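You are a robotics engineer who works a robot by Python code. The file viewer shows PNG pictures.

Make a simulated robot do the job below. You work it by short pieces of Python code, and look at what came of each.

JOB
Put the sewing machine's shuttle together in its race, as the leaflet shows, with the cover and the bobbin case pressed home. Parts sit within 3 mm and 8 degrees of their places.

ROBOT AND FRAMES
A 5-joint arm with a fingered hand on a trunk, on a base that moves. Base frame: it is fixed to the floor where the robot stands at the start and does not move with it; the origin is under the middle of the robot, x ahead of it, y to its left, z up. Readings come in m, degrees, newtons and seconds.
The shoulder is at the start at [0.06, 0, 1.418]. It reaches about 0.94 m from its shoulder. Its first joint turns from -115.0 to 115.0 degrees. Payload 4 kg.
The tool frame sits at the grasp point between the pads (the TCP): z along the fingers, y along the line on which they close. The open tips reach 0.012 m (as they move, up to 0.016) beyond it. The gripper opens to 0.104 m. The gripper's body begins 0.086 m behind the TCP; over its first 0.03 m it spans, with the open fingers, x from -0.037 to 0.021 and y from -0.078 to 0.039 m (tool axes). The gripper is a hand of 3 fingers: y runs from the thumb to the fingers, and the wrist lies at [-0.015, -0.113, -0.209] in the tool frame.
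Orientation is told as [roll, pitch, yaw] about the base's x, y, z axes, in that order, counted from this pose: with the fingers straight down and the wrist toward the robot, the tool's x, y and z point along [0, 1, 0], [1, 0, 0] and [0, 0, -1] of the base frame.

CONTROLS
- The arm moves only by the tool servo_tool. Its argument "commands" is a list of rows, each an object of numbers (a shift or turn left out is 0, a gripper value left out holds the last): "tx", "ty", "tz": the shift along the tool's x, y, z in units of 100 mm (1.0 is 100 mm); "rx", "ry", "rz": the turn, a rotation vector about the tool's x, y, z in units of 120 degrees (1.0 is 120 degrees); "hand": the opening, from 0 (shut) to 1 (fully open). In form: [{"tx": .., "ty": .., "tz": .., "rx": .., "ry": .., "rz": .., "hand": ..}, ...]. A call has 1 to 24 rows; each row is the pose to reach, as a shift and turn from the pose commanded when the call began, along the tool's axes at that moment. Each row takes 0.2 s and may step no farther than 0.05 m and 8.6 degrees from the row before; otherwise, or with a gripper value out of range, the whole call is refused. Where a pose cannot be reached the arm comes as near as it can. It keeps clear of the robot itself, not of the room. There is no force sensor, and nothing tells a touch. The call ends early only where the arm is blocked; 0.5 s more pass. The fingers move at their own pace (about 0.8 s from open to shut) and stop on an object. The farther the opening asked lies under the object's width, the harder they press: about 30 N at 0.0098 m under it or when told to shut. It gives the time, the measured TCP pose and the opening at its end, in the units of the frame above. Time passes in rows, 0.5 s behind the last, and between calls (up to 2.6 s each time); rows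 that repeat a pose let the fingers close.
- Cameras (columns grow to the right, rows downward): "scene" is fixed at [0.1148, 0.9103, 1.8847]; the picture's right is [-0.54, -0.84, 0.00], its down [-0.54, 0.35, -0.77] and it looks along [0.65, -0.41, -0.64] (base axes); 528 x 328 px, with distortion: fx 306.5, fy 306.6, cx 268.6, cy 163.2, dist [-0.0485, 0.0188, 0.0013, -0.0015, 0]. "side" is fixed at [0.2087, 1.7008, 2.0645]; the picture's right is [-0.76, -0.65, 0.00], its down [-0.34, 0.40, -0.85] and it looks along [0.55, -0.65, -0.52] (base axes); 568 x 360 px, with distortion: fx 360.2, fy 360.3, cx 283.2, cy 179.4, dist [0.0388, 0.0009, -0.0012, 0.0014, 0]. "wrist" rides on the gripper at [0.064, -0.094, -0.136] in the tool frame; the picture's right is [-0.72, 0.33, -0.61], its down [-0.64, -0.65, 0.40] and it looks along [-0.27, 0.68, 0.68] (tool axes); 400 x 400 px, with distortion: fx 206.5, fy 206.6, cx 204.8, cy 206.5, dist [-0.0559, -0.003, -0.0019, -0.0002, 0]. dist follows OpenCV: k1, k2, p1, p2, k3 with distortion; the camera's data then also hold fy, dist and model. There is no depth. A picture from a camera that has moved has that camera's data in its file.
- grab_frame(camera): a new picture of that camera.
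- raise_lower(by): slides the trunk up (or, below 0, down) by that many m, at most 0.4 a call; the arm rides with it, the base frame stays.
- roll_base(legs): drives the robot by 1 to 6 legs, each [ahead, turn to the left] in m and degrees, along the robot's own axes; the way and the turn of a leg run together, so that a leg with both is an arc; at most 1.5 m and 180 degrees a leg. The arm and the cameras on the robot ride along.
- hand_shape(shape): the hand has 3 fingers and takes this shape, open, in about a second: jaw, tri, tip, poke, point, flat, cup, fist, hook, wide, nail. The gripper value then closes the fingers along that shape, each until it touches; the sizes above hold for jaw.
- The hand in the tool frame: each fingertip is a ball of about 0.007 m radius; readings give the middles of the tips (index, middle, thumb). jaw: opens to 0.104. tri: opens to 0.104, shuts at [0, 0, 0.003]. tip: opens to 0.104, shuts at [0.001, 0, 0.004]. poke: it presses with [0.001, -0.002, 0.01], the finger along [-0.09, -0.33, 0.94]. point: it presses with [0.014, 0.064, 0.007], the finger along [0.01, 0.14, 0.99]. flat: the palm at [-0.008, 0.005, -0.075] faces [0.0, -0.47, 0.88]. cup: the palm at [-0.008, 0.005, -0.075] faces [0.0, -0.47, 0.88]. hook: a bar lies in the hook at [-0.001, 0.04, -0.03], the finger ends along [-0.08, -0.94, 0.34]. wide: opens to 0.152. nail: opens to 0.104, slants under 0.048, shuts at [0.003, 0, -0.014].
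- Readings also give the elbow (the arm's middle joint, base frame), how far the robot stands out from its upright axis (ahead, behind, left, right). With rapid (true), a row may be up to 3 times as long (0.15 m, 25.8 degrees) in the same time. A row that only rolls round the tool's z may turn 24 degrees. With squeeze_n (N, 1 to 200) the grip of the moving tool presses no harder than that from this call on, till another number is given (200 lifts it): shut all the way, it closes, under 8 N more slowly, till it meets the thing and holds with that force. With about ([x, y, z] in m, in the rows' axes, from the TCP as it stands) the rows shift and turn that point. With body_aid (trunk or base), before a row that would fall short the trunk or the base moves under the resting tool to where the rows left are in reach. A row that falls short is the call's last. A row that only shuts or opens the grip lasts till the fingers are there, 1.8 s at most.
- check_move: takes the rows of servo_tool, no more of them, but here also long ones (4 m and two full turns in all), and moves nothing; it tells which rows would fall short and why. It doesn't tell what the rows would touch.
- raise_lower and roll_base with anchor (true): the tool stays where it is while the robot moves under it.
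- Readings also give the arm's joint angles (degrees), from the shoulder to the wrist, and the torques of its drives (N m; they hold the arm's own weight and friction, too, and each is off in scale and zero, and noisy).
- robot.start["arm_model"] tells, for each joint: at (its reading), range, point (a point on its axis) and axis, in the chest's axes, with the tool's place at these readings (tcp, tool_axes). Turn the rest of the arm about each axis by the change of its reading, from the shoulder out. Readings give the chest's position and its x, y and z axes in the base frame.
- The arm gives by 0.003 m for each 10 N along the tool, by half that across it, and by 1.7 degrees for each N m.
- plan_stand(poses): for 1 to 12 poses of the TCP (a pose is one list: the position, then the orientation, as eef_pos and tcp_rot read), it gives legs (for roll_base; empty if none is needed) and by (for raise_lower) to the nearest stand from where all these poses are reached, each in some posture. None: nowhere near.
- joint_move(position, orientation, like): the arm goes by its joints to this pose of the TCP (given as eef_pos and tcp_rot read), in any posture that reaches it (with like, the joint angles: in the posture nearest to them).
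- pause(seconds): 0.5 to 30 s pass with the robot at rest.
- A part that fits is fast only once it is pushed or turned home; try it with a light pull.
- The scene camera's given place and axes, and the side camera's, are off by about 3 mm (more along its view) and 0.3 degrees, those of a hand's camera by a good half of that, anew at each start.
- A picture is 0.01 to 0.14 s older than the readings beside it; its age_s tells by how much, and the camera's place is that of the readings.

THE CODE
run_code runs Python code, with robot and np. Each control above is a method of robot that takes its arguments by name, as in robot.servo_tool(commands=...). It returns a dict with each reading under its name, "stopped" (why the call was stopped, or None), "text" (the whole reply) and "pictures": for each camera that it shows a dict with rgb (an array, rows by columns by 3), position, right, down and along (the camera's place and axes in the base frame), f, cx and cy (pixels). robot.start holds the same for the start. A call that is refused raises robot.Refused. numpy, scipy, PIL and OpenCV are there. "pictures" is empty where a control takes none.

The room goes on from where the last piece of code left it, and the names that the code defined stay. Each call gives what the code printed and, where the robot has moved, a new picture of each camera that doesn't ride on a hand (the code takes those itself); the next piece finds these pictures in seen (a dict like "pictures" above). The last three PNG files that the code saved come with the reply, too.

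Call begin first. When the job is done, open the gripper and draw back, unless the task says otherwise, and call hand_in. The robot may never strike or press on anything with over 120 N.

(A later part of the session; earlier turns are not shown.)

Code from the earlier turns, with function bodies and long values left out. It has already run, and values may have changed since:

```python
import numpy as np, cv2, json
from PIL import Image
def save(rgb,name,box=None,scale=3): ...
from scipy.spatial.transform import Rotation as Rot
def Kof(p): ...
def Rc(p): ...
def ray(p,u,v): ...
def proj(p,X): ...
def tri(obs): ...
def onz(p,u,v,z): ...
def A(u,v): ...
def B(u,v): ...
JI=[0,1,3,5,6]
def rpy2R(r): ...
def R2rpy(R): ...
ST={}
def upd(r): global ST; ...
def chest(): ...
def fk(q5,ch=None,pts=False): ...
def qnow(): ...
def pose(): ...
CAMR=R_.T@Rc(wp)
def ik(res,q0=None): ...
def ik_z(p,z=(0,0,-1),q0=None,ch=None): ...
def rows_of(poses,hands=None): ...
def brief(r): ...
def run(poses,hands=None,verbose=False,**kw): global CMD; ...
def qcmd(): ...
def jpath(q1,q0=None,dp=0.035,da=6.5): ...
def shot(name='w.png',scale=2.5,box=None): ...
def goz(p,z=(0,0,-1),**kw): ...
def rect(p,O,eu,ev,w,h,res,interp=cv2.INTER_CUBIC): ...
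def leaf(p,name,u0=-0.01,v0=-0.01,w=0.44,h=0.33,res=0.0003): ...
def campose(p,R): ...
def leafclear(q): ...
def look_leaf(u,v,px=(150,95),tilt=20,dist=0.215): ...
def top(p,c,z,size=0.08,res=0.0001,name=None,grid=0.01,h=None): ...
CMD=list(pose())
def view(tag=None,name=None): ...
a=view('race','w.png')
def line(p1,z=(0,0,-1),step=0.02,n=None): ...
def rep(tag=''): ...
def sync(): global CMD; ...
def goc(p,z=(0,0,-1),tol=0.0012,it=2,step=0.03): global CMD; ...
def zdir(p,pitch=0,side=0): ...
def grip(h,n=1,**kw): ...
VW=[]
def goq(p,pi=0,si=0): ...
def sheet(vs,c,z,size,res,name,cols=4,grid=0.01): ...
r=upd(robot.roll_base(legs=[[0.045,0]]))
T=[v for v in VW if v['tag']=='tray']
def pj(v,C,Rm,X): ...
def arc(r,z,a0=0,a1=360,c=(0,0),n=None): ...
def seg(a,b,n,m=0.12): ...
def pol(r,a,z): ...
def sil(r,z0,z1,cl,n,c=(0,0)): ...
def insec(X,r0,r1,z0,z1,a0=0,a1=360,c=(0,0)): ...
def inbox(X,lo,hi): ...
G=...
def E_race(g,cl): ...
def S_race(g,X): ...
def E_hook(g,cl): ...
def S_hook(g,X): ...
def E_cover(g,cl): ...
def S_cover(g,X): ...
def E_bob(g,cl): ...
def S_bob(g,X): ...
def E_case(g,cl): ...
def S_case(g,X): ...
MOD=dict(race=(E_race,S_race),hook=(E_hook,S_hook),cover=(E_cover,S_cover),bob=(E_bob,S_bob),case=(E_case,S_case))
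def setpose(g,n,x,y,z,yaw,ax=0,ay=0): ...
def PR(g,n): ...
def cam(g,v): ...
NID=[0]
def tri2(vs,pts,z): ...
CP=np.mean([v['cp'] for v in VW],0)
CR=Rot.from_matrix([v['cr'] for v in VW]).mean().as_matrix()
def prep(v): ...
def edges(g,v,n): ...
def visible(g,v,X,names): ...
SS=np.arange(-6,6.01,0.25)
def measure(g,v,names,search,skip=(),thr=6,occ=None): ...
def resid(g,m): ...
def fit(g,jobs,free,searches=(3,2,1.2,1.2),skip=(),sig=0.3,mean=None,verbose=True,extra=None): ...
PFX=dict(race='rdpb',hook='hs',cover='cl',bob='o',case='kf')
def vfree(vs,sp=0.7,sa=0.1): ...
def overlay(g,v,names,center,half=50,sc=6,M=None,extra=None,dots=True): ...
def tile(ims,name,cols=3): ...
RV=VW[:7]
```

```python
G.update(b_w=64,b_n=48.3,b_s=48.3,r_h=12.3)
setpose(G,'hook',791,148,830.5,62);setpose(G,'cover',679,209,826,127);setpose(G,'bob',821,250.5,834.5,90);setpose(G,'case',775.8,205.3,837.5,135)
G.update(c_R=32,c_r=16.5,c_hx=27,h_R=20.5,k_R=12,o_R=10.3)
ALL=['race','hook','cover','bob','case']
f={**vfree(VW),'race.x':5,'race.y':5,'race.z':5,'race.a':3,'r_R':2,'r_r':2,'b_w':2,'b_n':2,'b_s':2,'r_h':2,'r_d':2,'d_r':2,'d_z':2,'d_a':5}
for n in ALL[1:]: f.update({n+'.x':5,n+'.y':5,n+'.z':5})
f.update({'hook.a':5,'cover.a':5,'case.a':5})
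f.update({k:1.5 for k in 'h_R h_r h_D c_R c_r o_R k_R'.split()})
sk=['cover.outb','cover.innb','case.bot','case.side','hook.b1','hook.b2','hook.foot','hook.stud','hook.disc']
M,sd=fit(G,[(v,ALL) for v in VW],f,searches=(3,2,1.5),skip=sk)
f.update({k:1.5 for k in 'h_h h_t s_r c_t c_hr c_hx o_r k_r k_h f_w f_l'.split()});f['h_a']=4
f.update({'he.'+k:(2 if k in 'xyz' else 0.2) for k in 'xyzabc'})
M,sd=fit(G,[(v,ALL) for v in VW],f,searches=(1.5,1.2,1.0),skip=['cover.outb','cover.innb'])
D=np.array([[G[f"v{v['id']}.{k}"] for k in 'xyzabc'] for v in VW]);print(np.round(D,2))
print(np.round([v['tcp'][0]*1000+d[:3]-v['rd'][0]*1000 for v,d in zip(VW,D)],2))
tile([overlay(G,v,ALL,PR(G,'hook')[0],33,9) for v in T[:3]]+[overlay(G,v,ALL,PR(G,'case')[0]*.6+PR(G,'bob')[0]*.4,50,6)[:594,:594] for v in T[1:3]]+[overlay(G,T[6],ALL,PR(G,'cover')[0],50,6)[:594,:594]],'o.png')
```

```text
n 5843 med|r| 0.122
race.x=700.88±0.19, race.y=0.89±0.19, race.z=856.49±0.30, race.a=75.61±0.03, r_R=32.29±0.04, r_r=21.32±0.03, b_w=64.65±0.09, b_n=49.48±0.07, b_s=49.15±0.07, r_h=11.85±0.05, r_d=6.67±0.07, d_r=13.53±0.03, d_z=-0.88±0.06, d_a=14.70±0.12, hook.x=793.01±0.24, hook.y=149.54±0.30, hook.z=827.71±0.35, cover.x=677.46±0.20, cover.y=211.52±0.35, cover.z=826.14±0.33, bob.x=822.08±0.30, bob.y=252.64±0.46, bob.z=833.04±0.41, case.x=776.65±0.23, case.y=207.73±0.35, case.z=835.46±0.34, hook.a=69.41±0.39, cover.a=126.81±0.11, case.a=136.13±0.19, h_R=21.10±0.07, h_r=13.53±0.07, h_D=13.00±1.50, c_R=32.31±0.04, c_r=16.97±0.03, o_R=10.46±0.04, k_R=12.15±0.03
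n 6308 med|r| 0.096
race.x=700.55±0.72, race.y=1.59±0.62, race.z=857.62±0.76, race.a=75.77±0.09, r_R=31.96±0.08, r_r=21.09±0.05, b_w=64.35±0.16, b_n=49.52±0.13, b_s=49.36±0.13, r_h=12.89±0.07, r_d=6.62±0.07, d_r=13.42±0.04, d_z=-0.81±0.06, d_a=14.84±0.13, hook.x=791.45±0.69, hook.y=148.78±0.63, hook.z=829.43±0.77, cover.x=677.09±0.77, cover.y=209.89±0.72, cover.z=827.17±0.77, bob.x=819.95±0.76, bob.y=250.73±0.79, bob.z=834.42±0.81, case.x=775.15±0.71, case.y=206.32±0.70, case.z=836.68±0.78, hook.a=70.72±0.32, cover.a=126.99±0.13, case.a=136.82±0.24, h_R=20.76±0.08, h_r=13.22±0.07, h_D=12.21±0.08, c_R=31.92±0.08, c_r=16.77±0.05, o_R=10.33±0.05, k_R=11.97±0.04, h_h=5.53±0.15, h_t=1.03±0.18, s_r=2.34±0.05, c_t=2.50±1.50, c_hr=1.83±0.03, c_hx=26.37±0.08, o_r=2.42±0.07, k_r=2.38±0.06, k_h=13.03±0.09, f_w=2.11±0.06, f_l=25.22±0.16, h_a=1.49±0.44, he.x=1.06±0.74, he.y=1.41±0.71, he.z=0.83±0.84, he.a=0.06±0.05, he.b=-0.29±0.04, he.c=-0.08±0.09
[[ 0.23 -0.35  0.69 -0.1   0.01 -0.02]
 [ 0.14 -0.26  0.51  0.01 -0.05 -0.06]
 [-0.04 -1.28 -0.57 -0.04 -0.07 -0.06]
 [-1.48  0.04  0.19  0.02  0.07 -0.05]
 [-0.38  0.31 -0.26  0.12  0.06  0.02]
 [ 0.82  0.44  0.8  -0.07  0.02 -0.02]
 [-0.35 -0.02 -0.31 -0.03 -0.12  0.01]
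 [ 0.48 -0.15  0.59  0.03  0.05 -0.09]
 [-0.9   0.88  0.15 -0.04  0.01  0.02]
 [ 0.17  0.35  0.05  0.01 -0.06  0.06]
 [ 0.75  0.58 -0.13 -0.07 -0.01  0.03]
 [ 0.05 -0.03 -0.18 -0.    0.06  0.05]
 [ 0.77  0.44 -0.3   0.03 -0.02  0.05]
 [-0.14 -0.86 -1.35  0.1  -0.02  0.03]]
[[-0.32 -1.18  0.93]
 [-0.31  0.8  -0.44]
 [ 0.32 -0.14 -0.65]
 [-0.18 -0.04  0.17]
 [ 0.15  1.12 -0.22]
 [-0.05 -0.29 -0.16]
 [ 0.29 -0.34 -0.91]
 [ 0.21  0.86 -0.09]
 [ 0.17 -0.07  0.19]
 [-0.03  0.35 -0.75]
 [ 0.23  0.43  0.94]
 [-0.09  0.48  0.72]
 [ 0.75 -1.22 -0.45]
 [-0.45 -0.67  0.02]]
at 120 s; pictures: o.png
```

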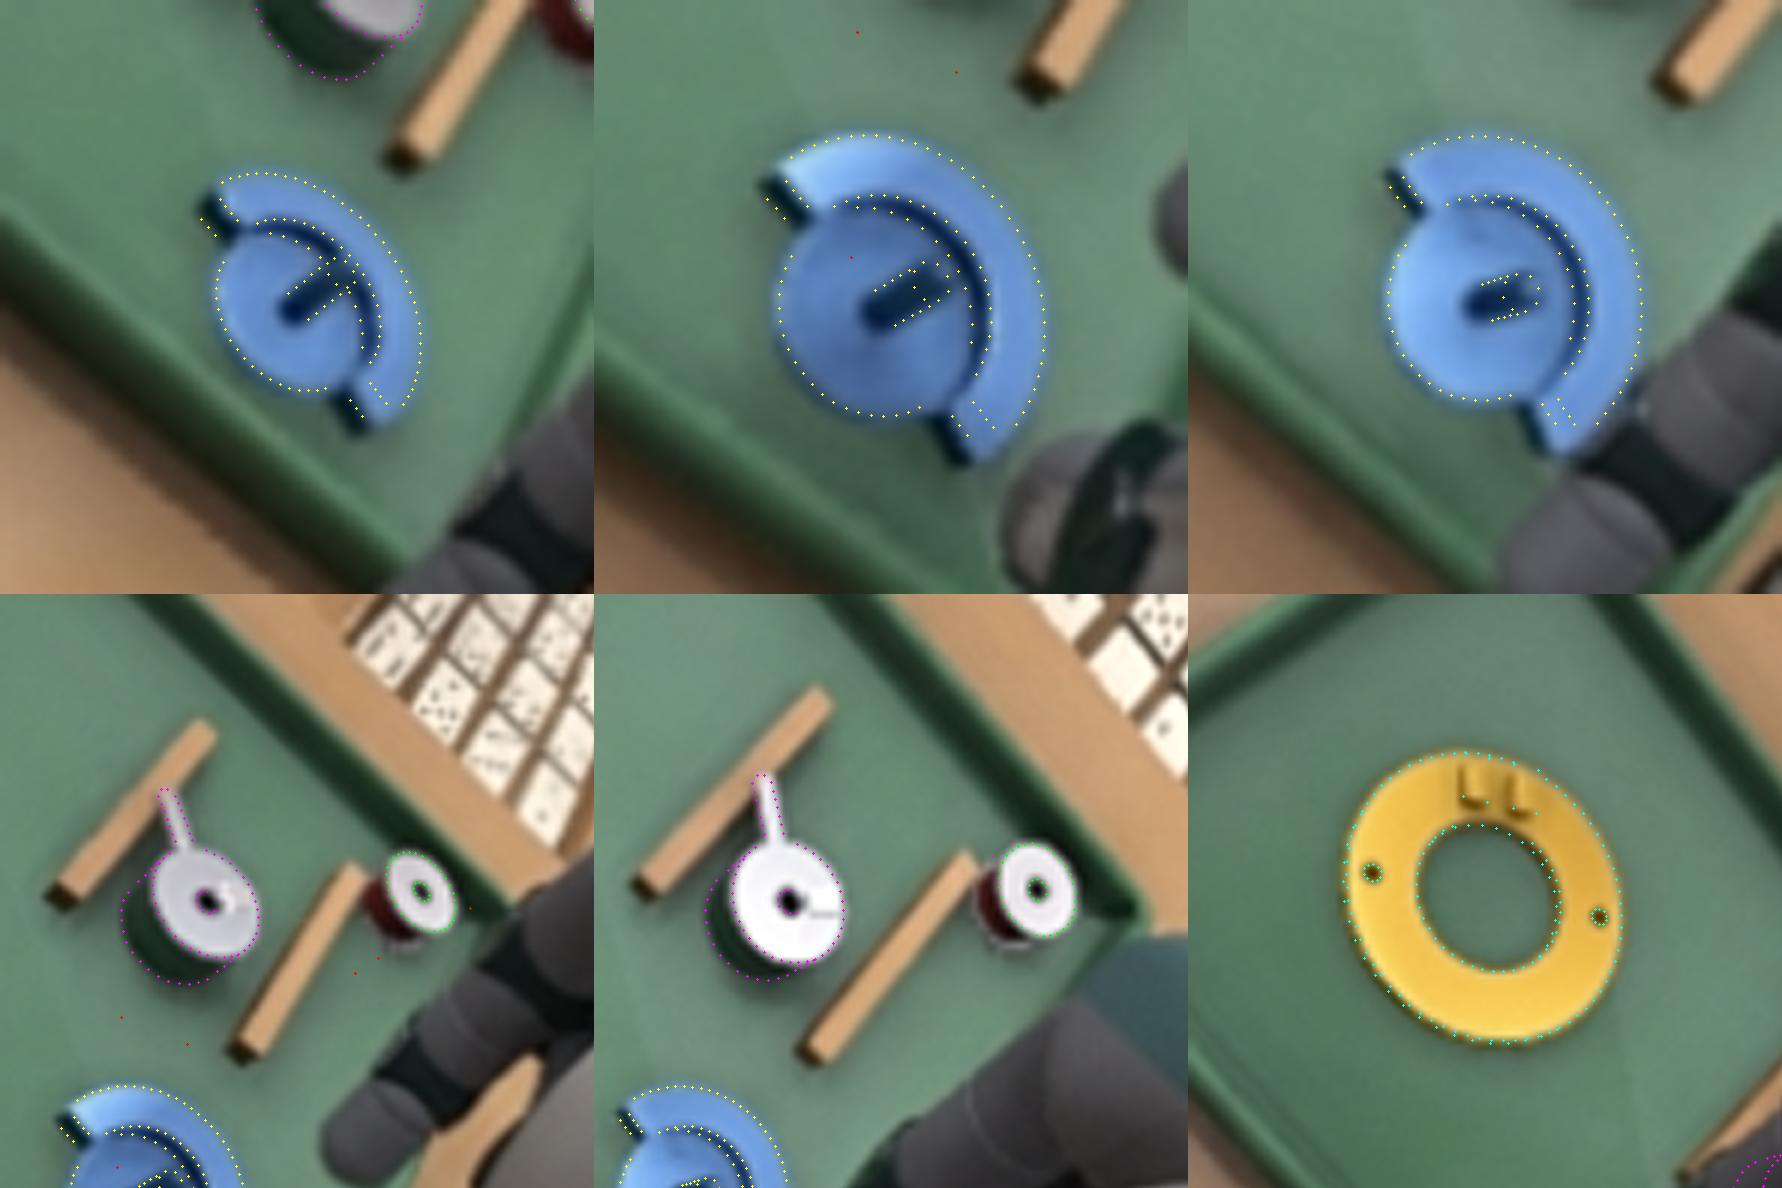

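```python
def prep(v):
    v['rd']=v.get('rd',v['tcp']);R=Rc(v)@CR.T;p=v['position']-R@CP
    v['tcp']=((p+v['rd'][0])/2,Rot.from_matrix([R,v['rd'][1]]).mean().as_matrix());v['cp']=CP;v['cr']=CR
    if 'id' not in v: v['id']=NID[0];NID[0]+=1
    v['im']=v['rgb'].astype('f4')
    m=np.zeros((400,400),np.uint8)
    cv2.fillPoly(m,[np.array([(400,190),(325,170),(275,158),(260,163),(245,178),(246,203),(225,225),(212,255),(206,280),(225,303),(295,280),(335,330),(365,370),(385,400),(400,400)])],1)
    ft=v['ft'];cf=lambda f:pj(v,CP*1000,CR,np.array([f])*1000)[0].astype(int)
    for f,base,wd in((ft[0],(258,180),22),(ft[1],(262,200),22),(ft[2],(225,280),27)):
        if f[2]>-0.03: cv2.line(m,tuple(map(int,cf(f))),base,1,wd)
    v['mask']=m
for v in VW:
    old=v['tcp'][0].copy();prep(v)
    for k,d in zip('xyz',(old-v['tcp'][0])*1000): G[f"v{v['id']}.{k}"]+=d
E_hook0=E_hook
def E_hook(g,cl):
    E=E_hook0(g,cl);a=np.degrees(np.arctan2(cl[1],cl[0]))
    E['stop']=arc(g['s_r'],g['s_h'],a-35,a+35,n=3);E['sbot']=arc(g['s_r'],-g['h_h']+g['h_t'],a-35,a+35,n=3);return E
MOD['hook']=(E_hook,S_hook)
G.update({'hook.a':63.5,'h_a':8.5,'s_h':7.5,'h_h':6,'h_t':1.5})
f.update(vfree(VW,0.4,0.06));f['s_h']=2
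mean={'he.'+k:0 for k in 'xyzabc'}
M,sd=fit(G,[(v,ALL) for v in VW],f,searches=(2,1.5,1.0,1.0),skip=['cover.outb','cover.innb'],mean=mean)
tile([overlay(G,v,ALL,PR(G,'hook')[0],33,9) for v in T[:3]]+[overlay(G,VW[2],ALL,PR(G,'race')[0],66,4.5).copy()[:594,:594] if 0 else overlay(G,T[3],ALL,PR(G,'hook')[0],33,9)]+[overlay(G,T[i],ALL,PR(G,'cover')[0]+[-12,16,0],33,9,dots=d) for i,d in((5,True),(5,False))],'o.png')
top(T[5],(0.677,0.21),0.8272,0.08,0.0001,'t.png');
```

```text
n 6478 med|r| 0.098
race.x=700.12±0.45, race.y=1.30±0.39, race.z=857.82±0.49, race.a=75.84±0.07, r_R=31.98±0.05, r_r=21.10±0.03, b_w=64.49±0.10, b_n=49.67±0.08, b_s=49.52±0.08, r_h=13.17±0.06, r_d=6.64±0.07, d_r=13.43±0.03, d_z=-0.79±0.06, d_a=14.84±0.13, hook.x=790.90±0.43, hook.y=148.64±0.39, hook.z=829.65±0.50, cover.x=676.45±0.49, cover.y=209.68±0.44, cover.z=827.30±0.50, bob.x=819.25±0.49, bob.y=250.49±0.51, bob.z=834.69±0.55, case.x=774.53±0.45, case.y=206.15±0.43, case.z=836.86±0.51, hook.a=64.03±0.18, cover.a=127.02±0.12, case.a=137.02±0.23, h_R=20.74±0.06, h_r=13.21±0.06, h_D=12.26±0.06, c_R=31.93±0.05, c_r=16.78±0.03, o_R=10.31±0.04, k_R=11.97±0.03, h_h=5.56±0.13, h_t=1.18±0.15, s_r=2.29±0.04, c_t=2.50±1.50, c_hr=1.83±0.03, c_hx=26.37±0.06, o_r=2.43±0.07, k_r=2.38±0.06, k_h=13.03±0.09, f_w=2.12±0.06, f_l=25.18±0.15, h_a=8.36±0.28, he.x=1.37±0.47, he.y=1.20±0.46, he.z=0.57±0.54, he.a=0.09±0.04, he.b=-0.28±0.03, he.c=-0.14±0.06, s_h=7.56±0.39
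at 120 s; pictures: o.png, t.png
```

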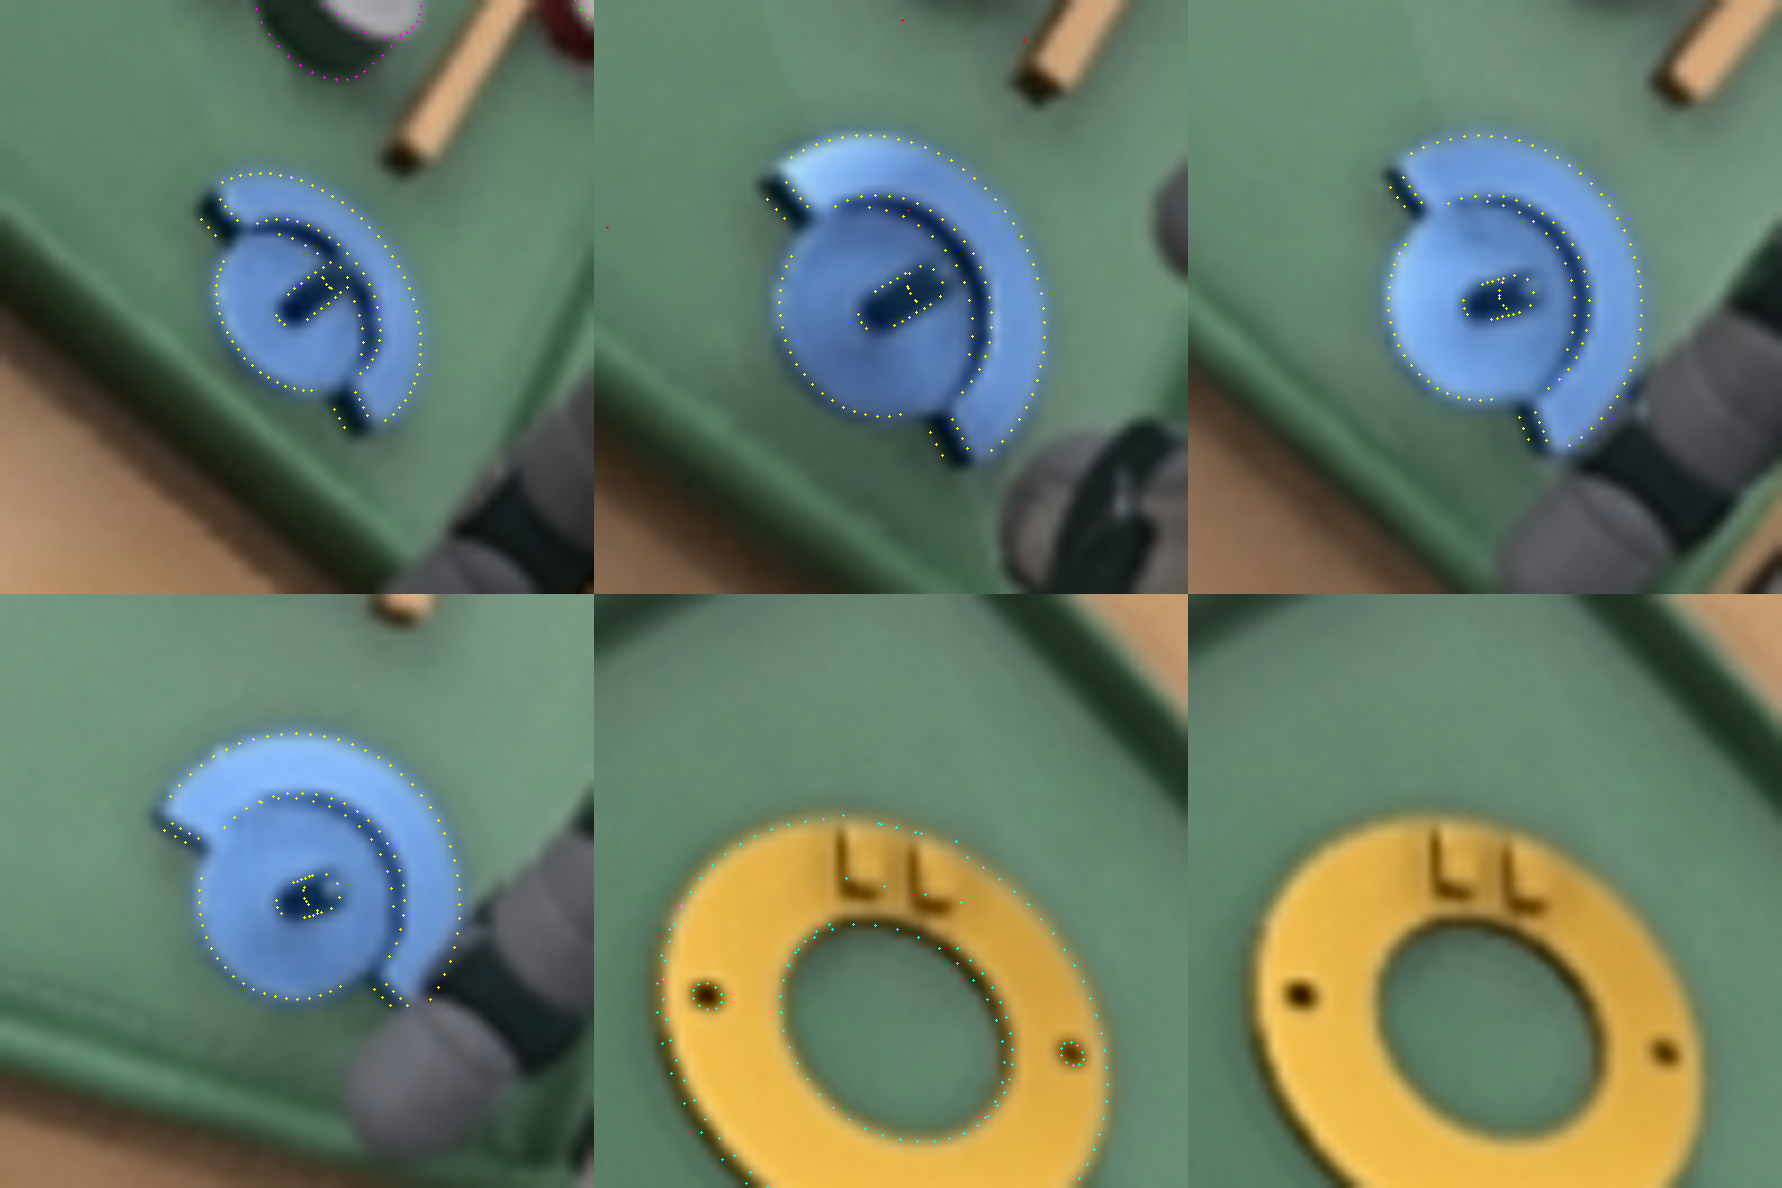

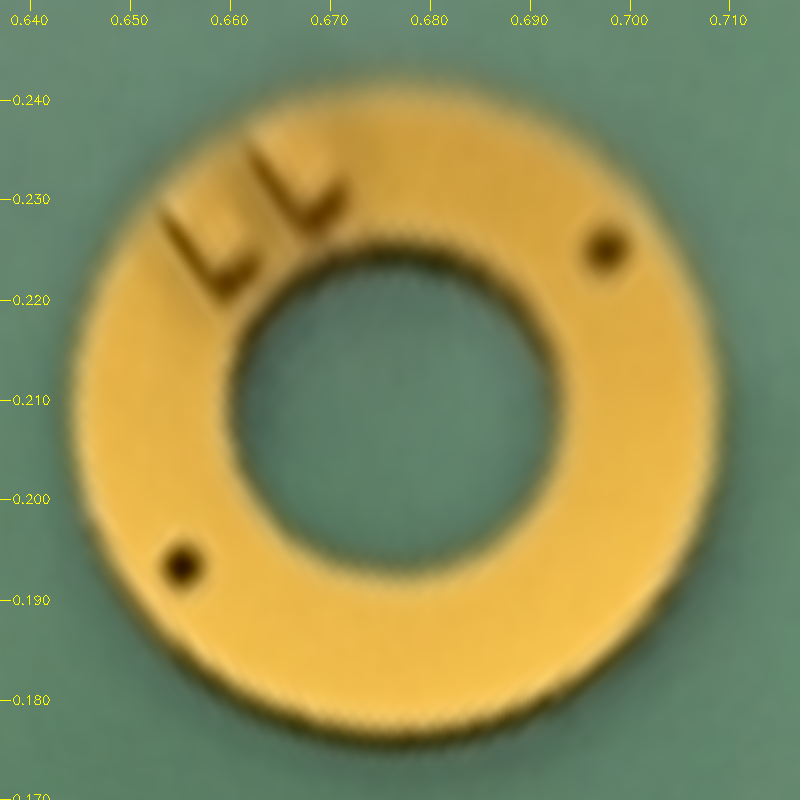

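```python
G.update(c_t=3.0,p_x=26.4,p_r=1.5,l_i=2.8,l_o=7.5,l_a=18.5,l_b=28.5,l_h=3)
FT=np.mean([v['ft'] for v in VW],0)*1000;print(FT,np.std([v['ft'] for v in VW],0)*1000)
med=np.median([v['rgb'] for v in VW],0).astype(np.uint8)
def toolcam(g):
    h=np.array([g['he.'+k] for k in 'xyzabc']);return CP*1000+h[:3],Rot.from_rotvec(h[3:],degrees=True).as_matrix()@CR
def ballsil(c,C,r=7,n=40):
    d=c-C;L=np.linalg.norm(d);d/=L;a=np.cross(d,[0,0,1.]);a/=np.linalg.norm(a);b=np.cross(d,a);t=np.linspace(0,2*np.pi,n,endpoint=False)[:,None]
    return c+r*(np.cos(t)*a+np.sin(t)*b)
ims=[]
for rgb in (med,VW[3]['rgb']):
    im=cv2.resize(rgb[210:300,165:245],None,fx=10,fy=10,interpolation=cv2.INTER_CUBIC)
    for (C,Rm),col in ((toolcam(G),(0,255,0)),((CP*1000,CR),(255,0,0))):
        for f_ in (FT[0],FT[2]):
            for u in (pj(VW[0],C,Rm,ballsil(f_,C))-[165,210]+.5)*10-.5: cv2.circle(im,(int(round(u[0])),int(round(u[1]))),2,col,-1)
    ims.append(im)
tile(ims,'o.png',2)
```

```text
[[  0.3  16.9   4.2]
 [ -8.6  -3.9 -47.2]
 [  0.1 -17.8   3.5]] [[0. 0. 0.]
 [0. 0. 0.]
 [0. 0. 0.]]
at 120 s; pictures: o.png
```

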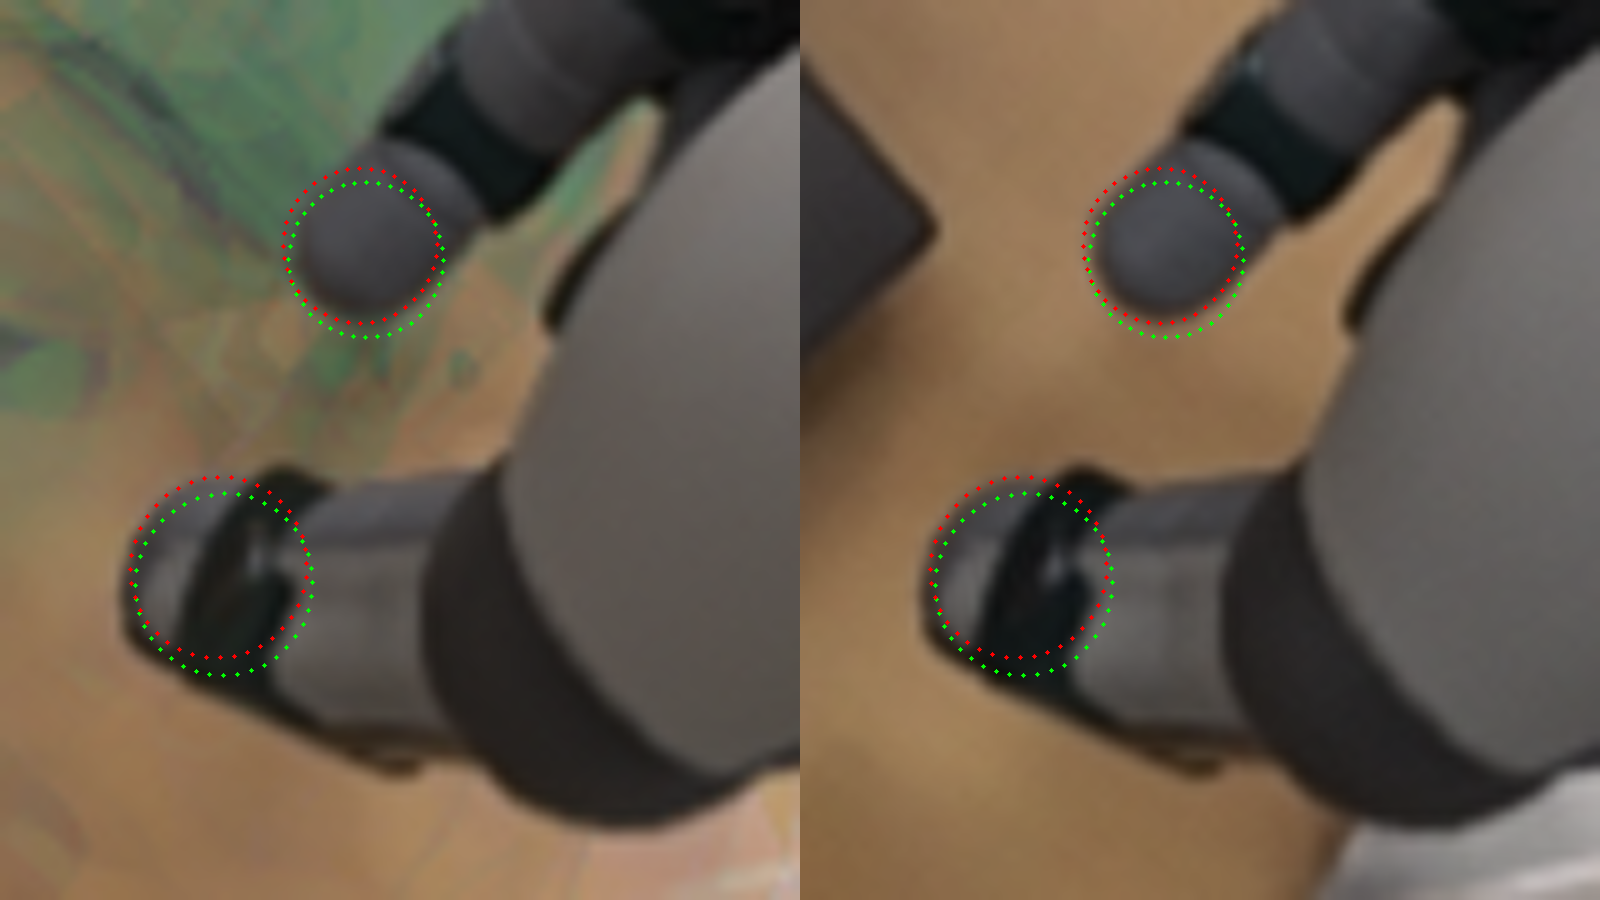

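```python
STATIC=['race','hook','cover','bob','case']
SK=['cover.outb','cover.innb','hook.stop','hook.sbot']
def tool(g,v):
    p,R=v['tcp'];d=np.array([g.get(f"v{v['id']}.{k}",0.) for k in 'xyzabc'])
    return p*1000+d[:3],Rot.from_rotvec(d[3:],degrees=True).as_matrix()@R
def snap(tag=None):
    w=shot(None);w['tcp']=pose();w['q']=qnow();w['tag']=tag;w['ft']=np.array(ST['fingertips']);w['tq']=np.array(ST['joint torques'])[JI];prep(w);return w
def loc(names=None,v=None,sp=0.45):
    v=v or snap();M,sd=fit(G,[(v,names or STATIC)],vfree([v],sp,0.06),searches=(2,1.2,1.0),skip=SK,verbose=False)
    v['M']=M;v['sd']=np.array([sd[f"v{v['id']}.{k}"] for k in 'xyz']);v['T']=tool(G,v);return v
def nudge(d,z=None,step=0.01,hands=None,**kw):
    P=line(CMD[0]+np.array(d)/1000,CMD[1][:,2] if z is None else z,step)
    return run(P+[P[-1]],None if hands is None else [hands]*(len(P)+1),**kw)
def servo_pt(pt_tool,target,it=4,tol=0.3,names=None,z=None):
    for i in range(it+1):
        v=loc(names);p,R=v['T'];e=np.array(target)-(p+R@np.array(pt_tool))
        print('  err',np.round(e,2),'sd',np.round(v['sd'],2),'rpy',np.round(R2rpy(R),2),'tq',v['tq'])
        if np.abs(e).max()<tol or i==it: return v
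        nudge(e,z)
H=PR(G,'hook')[0]
sync();goq((0.78,0.12,0.89),4,0);grip(0.11,2);print(ST['opening'],ST['fingertips'])
ZH=zdir(H/1000,4,0)
PIN=np.array([0.3,0,3.6])
goc((H+[0,0,25])/1000,ZH)
v=servo_pt(PIN,H+[0,0,19],z=ZH)
tile([overlay(G,v,ALL,H,50,8)],'o.png',1)
```

```text
0.0112 [[0.0007, 0.0111, 0.0023], [-0.0086, -0.0039, -0.0472], [0.0002, -0.0111, 0.0025]]
  err [ 1.87 -0.95 -2.57] sd [0.07 0.04 0.08] rpy [ 0.09 -4.04 85.17] tq [ -0.38 -26.01  -5.87  -0.91   0.07]
  err [-0.35 -0.99 -1.27] sd [0.06 0.04 0.08] rpy [ 0.02 -4.06 85.11] tq [ -0.45 -25.06  -5.95  -1.02   0.04]
code21:31: RuntimeWarning: invalid value encountered in cast
  ok&=(u.min(1)>6)&(u.max(1)<393);ui=np.clip(np.round(u).astype(int),0,399);ok&=v['mask'][ui[:,1],ui[:,0]]==0
  err [ 0.19  0.47 -0.04] sd [0.06 0.04 0.08] rpy [ 0.04 -4.08 85.12] tq [ -0.88 -25.17  -6.07  -0.86   0.09]
  err [0.36 0.4  0.11] sd [0.06 0.04 0.08] rpy [ 0.03 -4.06 85.13] tq [ -0.22 -25.44  -5.95  -0.97   0.09]
  err [-1.01 -0.01  0.19] sd [0.06 0.04 0.08] rpy [-0.03 -4.03 85.09] tq [ -0.43 -25.18  -6.22  -0.95   0.04]
Traceback (most recent call last):
  File "code25", line 27, in <module>
    tile([overlay(G,v,ALL,H,50,8)],'o.png',1)
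          ~~~~~~~^^^^^^^^^^^^^^^^
  File "code21", line 87, in overlay
    X=X@R.T+o;dot(pj(v,C,Rm,X[visible(g,v,X,names)]),cols[n])
              ~~~^^^^^^^^^^^^^^^^^^^^^^^^^^^^^^^^^^^^^^^^^^^^
  File "code21", line 79, in dot
    for a in (u-[x0,y0]+.5)*sc-.5: cv2.circle(im,(int(round(a[0])),int(round(a[1]))),1,col,-1)
                                   ~~~~~~~~~~^^^^^^^^^^^^^^^^^^^^^^^^^^^^^^^^^^^^^^^^^^^^^^^^^
cv2.error: OpenCV(4.12.0) :-1: error: (-5:Bad argument) in function 'circle'
> Overload resolution failed:
>  - Can't parse 'center'. Sequence item with index 0 has a wrong type
>  - Can't parse 'center'. Sequence item with index 0 has a wrong type
at 128 s; pictures: scene, side
```

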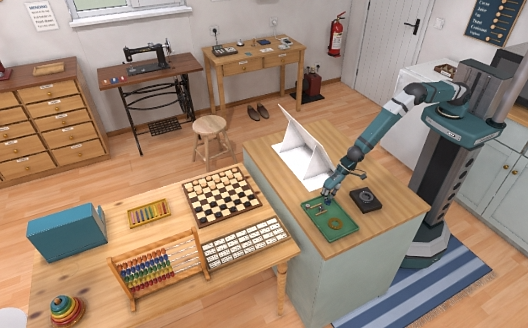

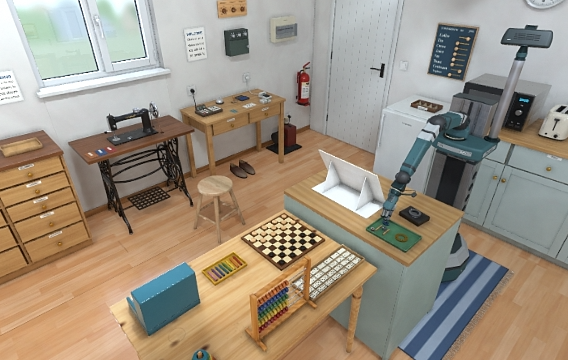

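```python
def pj(v,C,Rm,X):
    c=(X-C)@Rm;zz=np.maximum(c[:,2],1e-3);x=c[:,0]/zz;y=c[:,1]/zz;k1,k2,p1,p2,k3=v['dist'];r2=x*x+y*y;rad=1+k1*r2+k2*r2*r2
    u=np.c_[v['f']*(x*rad+2*p1*x*y+p2*(r2+2*x*x))+v['cx'],v['fy']*(y*rad+p1*(r2+2*y*y)+2*p2*x*y)+v['cy']]
    u[r2>3.2]=-500;return u
v0=loc();p0=v0['T'][0];c0=CMD[0].copy()
def show(tag):
    v=loc();print(tag,'cmd',np.round((CMD[0]-c0)*1000,2),'vis',np.round(v['T'][0]-p0,2),'read',np.round(v['tcp'][0]*1000-p0,2));return v
upd(robot.pause(seconds=1));show('pause')
for d in [(0,0,0),(.4,0,0),(.4,0,0),(.4,0,0),(.4,0,0),(-.4,0,0),(-.4,0,0),(-.4,0,0),(-.4,0,0),(-.4,0,0),(-.4,0,0),(0,.4,0),(0,.4,0),(0,-.4,0),(0,-.4,0),(0,0,.5),(0,0,.5),(0,0,-.5),(0,0,-.5),(0,0,-.5),(0,0,-.5)]:
    nudge(d,ZH);v=show(d)
tile([overlay(G,v,ALL,H,50,8)],'o.png',1)
```

```text
pause cmd [0. 0. 0.] vis [-0.12 -0.02  0.03] read [0.62 0.49 0.59]
(0, 0, 0) cmd [-0. -0.  0.] vis [-0.1  -0.01  0.03] read [0.62 0.5  0.59]
(0.4, 0, 0) cmd [ 0.4 -0.   0. ] vis [-0.11 -0.03 -0.  ] read [0.62 0.49 0.54]
(0.4, 0, 0) cmd [ 0.8 -0.   0. ] vis [-0.12 -0.01  0.02] read [0.62 0.49 0.59]
(0.4, 0, 0) cmd [ 1.2 -0.   0. ] vis [ 0.19  0.78 -0.18] read [0.64 1.29 0.11]
(0.4, 0, 0) cmd [ 1.6 -0.   0. ] vis [1.2  0.39 0.76] read [2.26 1.08 2.04]
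(-0.4, 0, 0) cmd [ 1.2 -0.   0. ] vis [1.12 0.42 0.69] read [2.16 1.12 1.94]
(-0.4, 0, 0) cmd [ 0.8 -0.   0. ] vis [0.06 1.01 0.48] read [0.47 2.16 0.63]
(-0.4, 0, 0) cmd [ 0.4 -0.   0. ] vis [-0.56  0.27  0.42] read [0.2  1.58 1.44]
(-0.4, 0, 0) cmd [-0. -0.  0.] vis [-0.58  0.38  0.32] read [0.09 1.65 1.32]
(-0.4, 0, 0) cmd [-0.4 -0.   0. ] vis [-0.59  0.38  0.26] read [0.09 1.65 1.22]
(-0.4, 0, 0) cmd [-0.8 -0.   0. ] vis [-1.09  0.7   0.53] read [-0.75  1.52  0.81]
(0, 0.4, 0) cmd [-0.8  0.4  0. ] vis [-1.05  0.64  0.42] read [-0.64  1.46  0.71]
(0, 0.4, 0) cmd [-0.8  0.8  0. ] vis [-2.03  1.2   0.19] read [-1.94  1.67  0.66]
(0, -0.4, 0) cmd [-0.8  0.4  0. ] vis [-1.99  1.25  0.21] read [-1.93  1.69  0.67]
(0, -0.4, 0) cmd [-0.8 -0.   0. ] vis [-1.21  0.81  0.18] read [-1.45  1.18  0.66]
(0, 0, 0.5) cmd [-0.8 -0.   0.5] vis [-1.23  0.79  0.2 ] read [-1.45  1.13  0.65]
(0, 0, 0.5) cmd [-0.8 -0.   1. ] vis [-1.3   0.84  1.1 ] read [-0.46  1.75  1.05]
(0, 0, -0.5) cmd [-0.8 -0.   0.5] vis [-1.3   0.89  1.08] read [-0.46  1.8   1.05]
(0, 0, -0.5) cmd [-0.8 -0.   0. ] vis [-1.44  0.86 -0.07] read [-1.16  1.55  0.13]
(0, 0, -0.5) cmd [-0.8 -0.  -0.5] vis [-1.43  0.97 -0.01] read [-1.15  1.57  0.19]
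(0, 0, -0.5) cmd [-0.8 -0.  -1. ] vis [-1.42  0.93 -1.2 ] read [-2.04  2.06 -0.68]
at 140 s; pictures: scene, side, o.png
```

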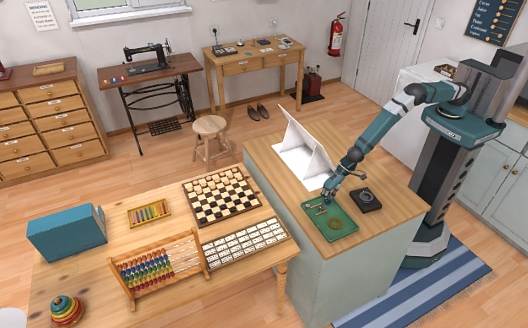

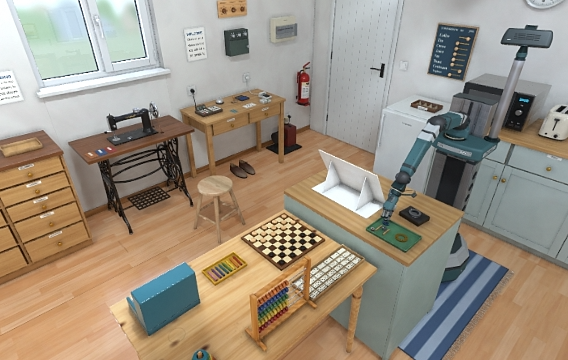

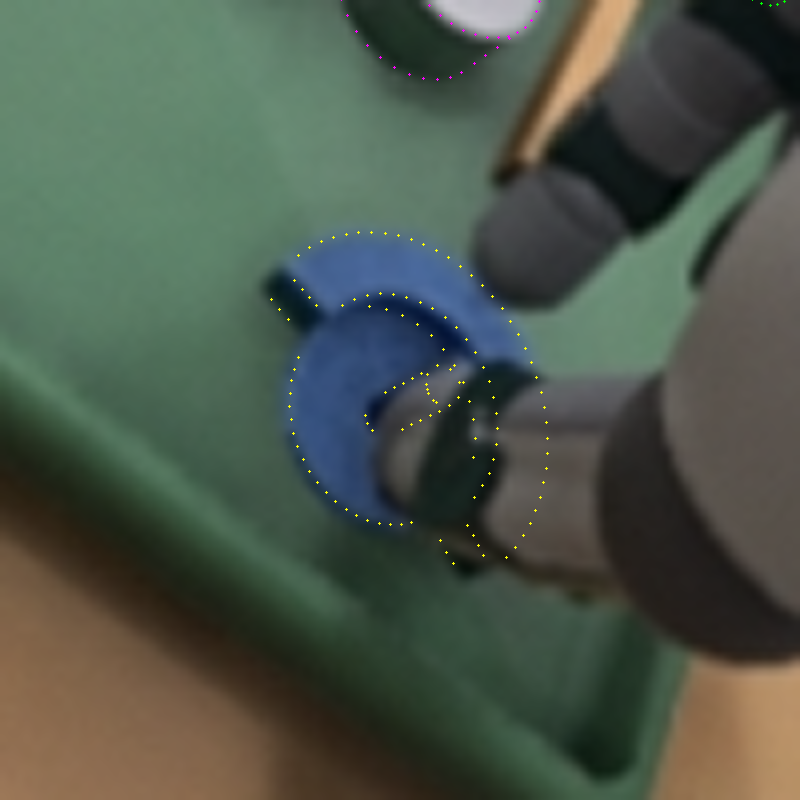

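```python
print(ST['opening'],ST['fingertips'])
def tipov(v,center,half=35,sc=12,names=None):
    C,Rm=toolcam(G);p,R=v['T'];X=np.vstack([ballsil(f_*1000,C,n=30) for f_ in v['ft'][[0,2]]])@R.T+p
    return overlay(G,v,names or ALL,center,half,sc,extra=X)
def settle(pt,target,tol=(0.35,0.35,0.35),it=6,z=None,names=None,verbose=True):
    """bring a tool point to a target by camera; small errors are taken by a 2 mm lift and return"""
    for i in range(it+1):
        v=loc(names);p,R=v['T'];e=np.array(target)-(p+R@np.array(pt))
        if verbose: print('  err',np.round(e,2),'rpy',np.round(R2rpy(R),2),'tq',v['tq'])
        if np.all(np.abs(e)<tol) or i==it: return v
        if np.linalg.norm(e)<1.2:
            c=CMD[0].copy();zz=CMD[1][:,2] if z is None else z;q=qcmd()
            P=[fk(ik_z(c+(0.7*e+d)/1000,zz,q)[0]) for d in(np.array([0,0,2.]),np.zeros(3),np.zeros(3))];run(P)
        else: nudge(e,z)
v=settle(PIN,H+[0,0,12],z=ZH,tol=(.5,.6,.6))
ims=[tipov(v,H+[0,0,5])]
for zt in (9.5,8):
    p,R=v['T'];e=H+[0,0,zt]-(p+R@PIN);nudge([0,0,e[2]],ZH);v=loc();p,R=v['T'];print(zt,np.round(p+R@PIN-H,2),v['tq'],v['ft'][[0,2]]*1000)
ims.append(tipov(v,H+[0,0,5]));tile(ims,'o.png',2)
```

```text
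0.0112 [[0.0008, 0.0132, 0.0038], [-0.0086, -0.0039, -0.0472], [0.0004, -0.014, 0.0033]]
  err [ 0.42 -0.96 -5.6 ] rpy [ 0.03 -4.07 85.16] tq [ -0.67 -25.53  -6.02  -1.06   0.15]
  err [-0.42  0.11 -0.34] rpy [ 0.01 -4.07 85.13] tq [ -0.96 -26.14  -6.22  -1.01   0.12]
9.5 [-0.09 -0.19  9.82] [ -0.4  -25.43  -6.08  -1.     0.08] [[  0.8  13.2   3.8]
 [  0.4 -14.    3.3]]
8 [-0.24  0.02  9.29] [ -0.2  -24.83  -5.09  -0.66   0.09] [[  0.4  12.5   4.3]
 [  0.4 -14.    3.3]]
at 142 s; pictures: scene, side, o.png
```

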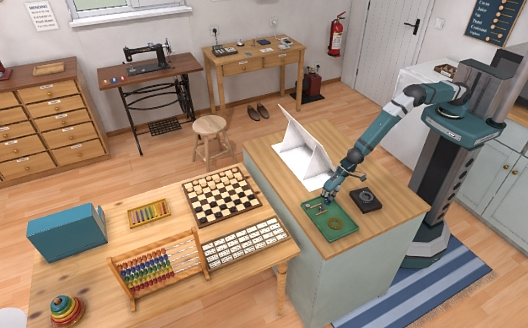

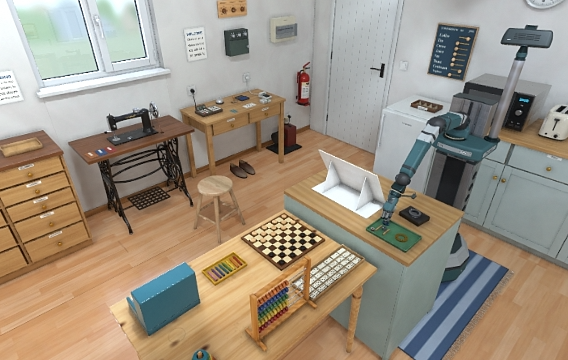

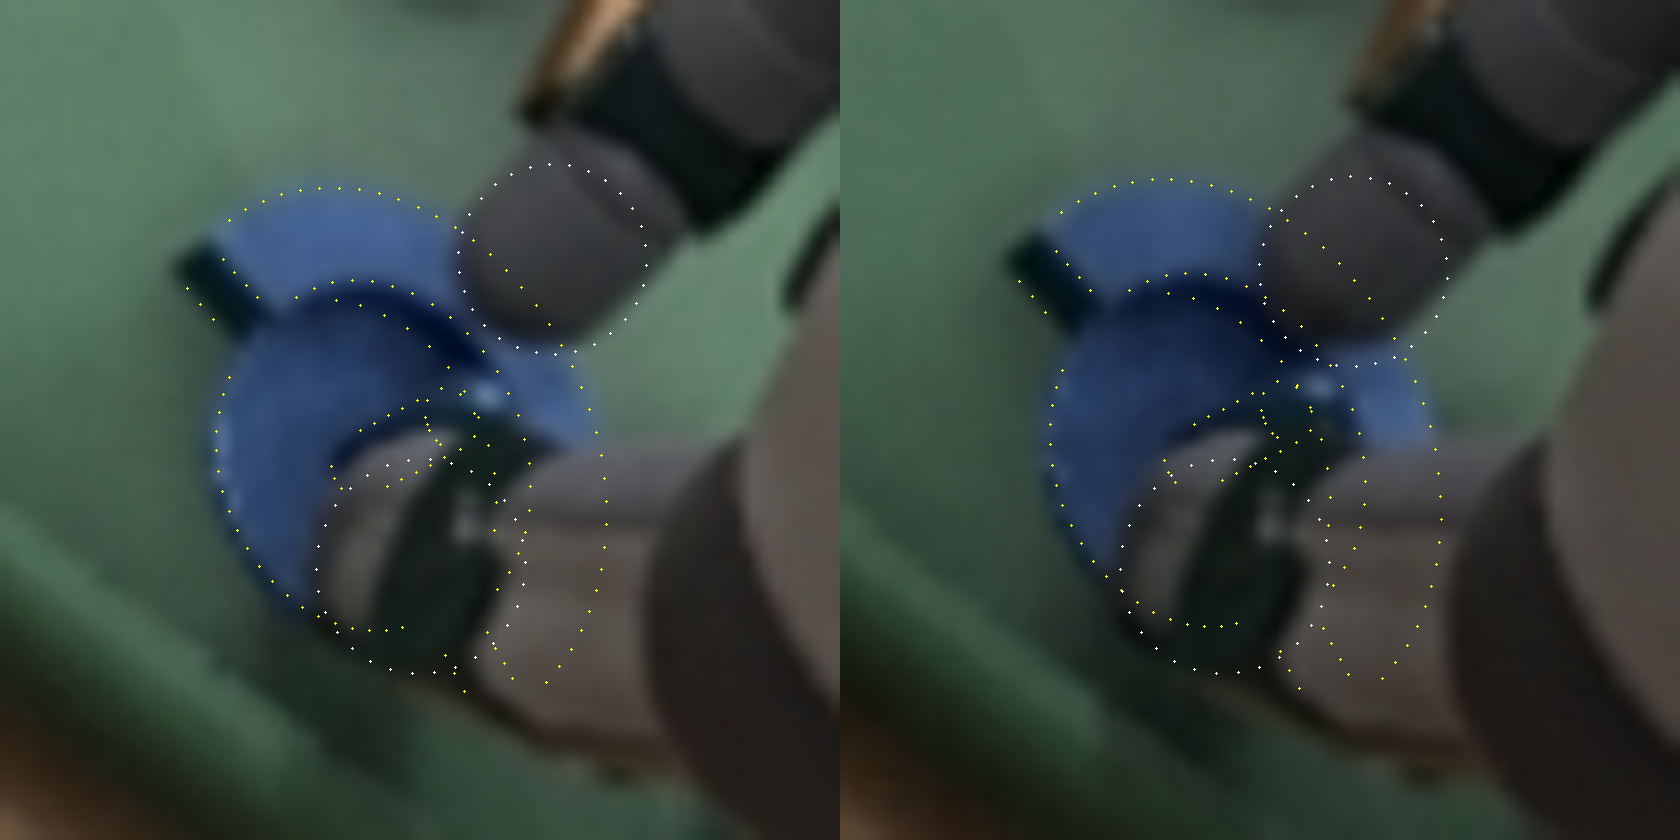

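```python
def stat(tag,ref=None,names=None):
    v=loc(names);p,R=v['T'];print(tag,'pin-ref',np.round(p+R@PIN-(H if ref is None else ref),2),'cmd',np.round(CMD[0]*1000+CMD[1]@PIN-(H if ref is None else ref),2),'rpy',np.round(R2rpy(R),2),'tq',v['tq'],'ft',(v['ft'][[0,2]]*1000).tolist(),'open',ST['opening']);return v
stat('now');nudge([0,0,-1.5],ZH);v1=stat('down');nudge([0,0,3.5],ZH);v2=stat('up')
tile([tipov(v1,H+[0,0,5]),tipov(v2,H+[0,0,5])],'o.png',2)
```

```text
now pin-ref [-0.24  0.02  9.28] cmd [ 1.4  -1.76  6.38] rpy [ 0.04 -4.2  85.11] tq [ -0.2  -24.83  -5.09  -0.66   0.09] ft [[0.4, 12.5, 4.3], [0.4, -14.0, 3.3]] open 0.0112
down pin-ref [-0.33  0.3   8.99] cmd [ 1.4  -1.76  4.88] rpy [ 0.04 -4.39 85.06] tq [ -0.08 -22.82  -4.67  -0.31   0.05] ft [[0.4, 12.5, 4.3], [0.4, -14.0, 3.3]] open 0.0115
up pin-ref [ 0.01 -0.36 10.38] cmd [ 1.4  -1.76  8.38] rpy [ 0.03 -4.12 85.13] tq [  0.06 -25.75  -5.81  -0.89   0.05] ft [[-0.4, 13.6, 4.4], [0.4, -14.0, 3.3]] open 0.0122
at 144 s; pictures: scene, side, o.png
```

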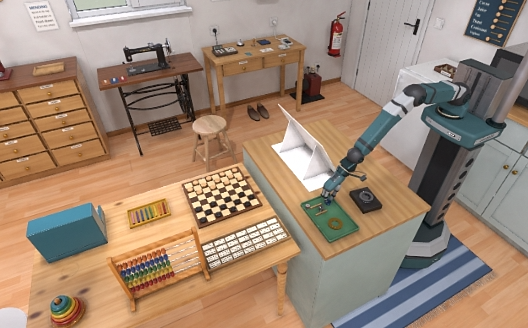

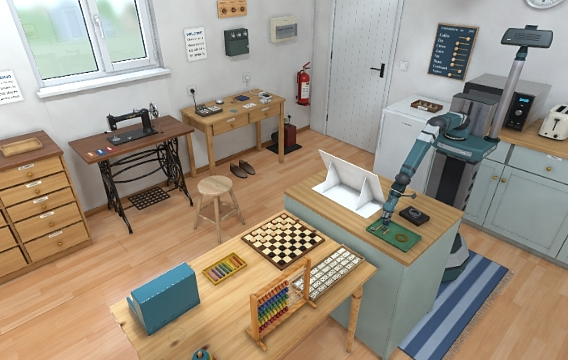

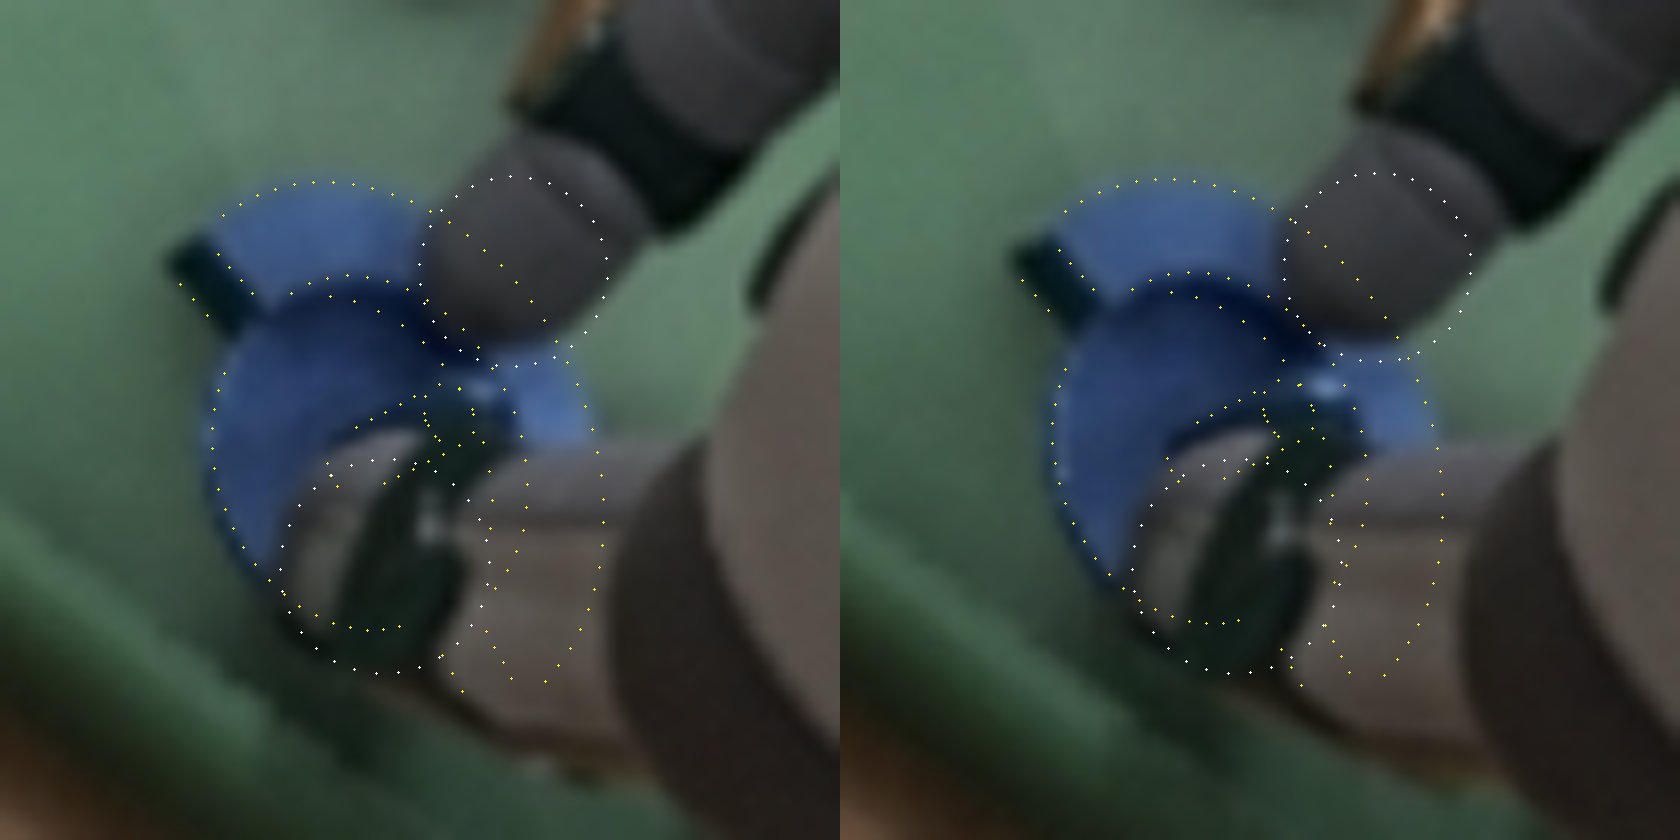

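```python
nudge([0,0,30],ZH)
FLOOR=823.9
def touch(xy,pitch,zstart,pt,floor=FLOOR,maxn=14,names=None):
    z=zdir(np.r_[xy,824]/1000,pitch,0)
    q,e=ik_z(np.r_[xy,floor+zstart+12]/1000,z);run(jpath(q))
    v=loc(names);p,R=v['T'];nudge(np.r_[xy,floor+zstart]-(p+R@pt),z)
    v=loc(names);base=v['tq'];lag0=v['T'][0][2]-CMD[0][2]*1000
    for i in range(maxn):
        nudge([0,0,-1.1],z);v=loc(names);p,R=v['T'];lag=p[2]-CMD[0][2]*1000-lag0
        if lag>1.1 and v['tq'][3]-base[3]>0.2: break
    print('pitch',pitch,'tcp over floor',round(p[2]-floor,2),'lag',round(lag,2),'dtq',np.round(v['tq']-base,2),'rpy',np.round(R2rpy(R),2),'ft',(v['ft'][[0,2]]*1000).tolist(),'steps',i+1)
    nudge([0,0,15],z);return v
for pi in (-5,-20,8,22):
    touch(np.array([728,182.]),pi,21,np.zeros(3))
```

```text
pitch -5 tcp over floor 14.33 lag 1.67 dtq [-0.1   3.09  1.94  0.45 -0.07] rpy [-0.29  4.69 90.47] ft [[0.7, 11.5, 4.1000000000000005], [0.4, -14.0, 3.3]] steps 7
Traceback (most recent call last):
  File "code29", line 15, in <module>
    touch(np.array([728,182.]),pi,21,np.zeros(3))
    ~~~~~^^^^^^^^^^^^^^^^^^^^^^^^^^^^^^^^^^^^^^^^
  File "code29", line 7, in touch
    v=loc(names);p,R=v['T'];nudge(np.r_[xy,floor+zstart]-(p+R@pt),z)
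                            ~~~~~^^^^^^^^^^^^^^^^^^^^^^^^^^^^^^^^^^^
  File "code25", line 13, in nudge
    P=line(CMD[0]+np.array(d)/1000,CMD[1][:,2] if z is None else z,step)
  File "code15", line 7, in line
    q,e=ik_z(p0+(p1-p0)*i/n,z0+(z-z0)*i/n,q);assert e<5e-4,(q,e);P.append(fk(q))
                                                    ^^^^^^
AssertionError: (array([-6.6213, 93.0535, 12.2975, 51.6293,  0.233 ]), np.float64(0.006796280345325112))
at 153 s; pictures: scene, side
```

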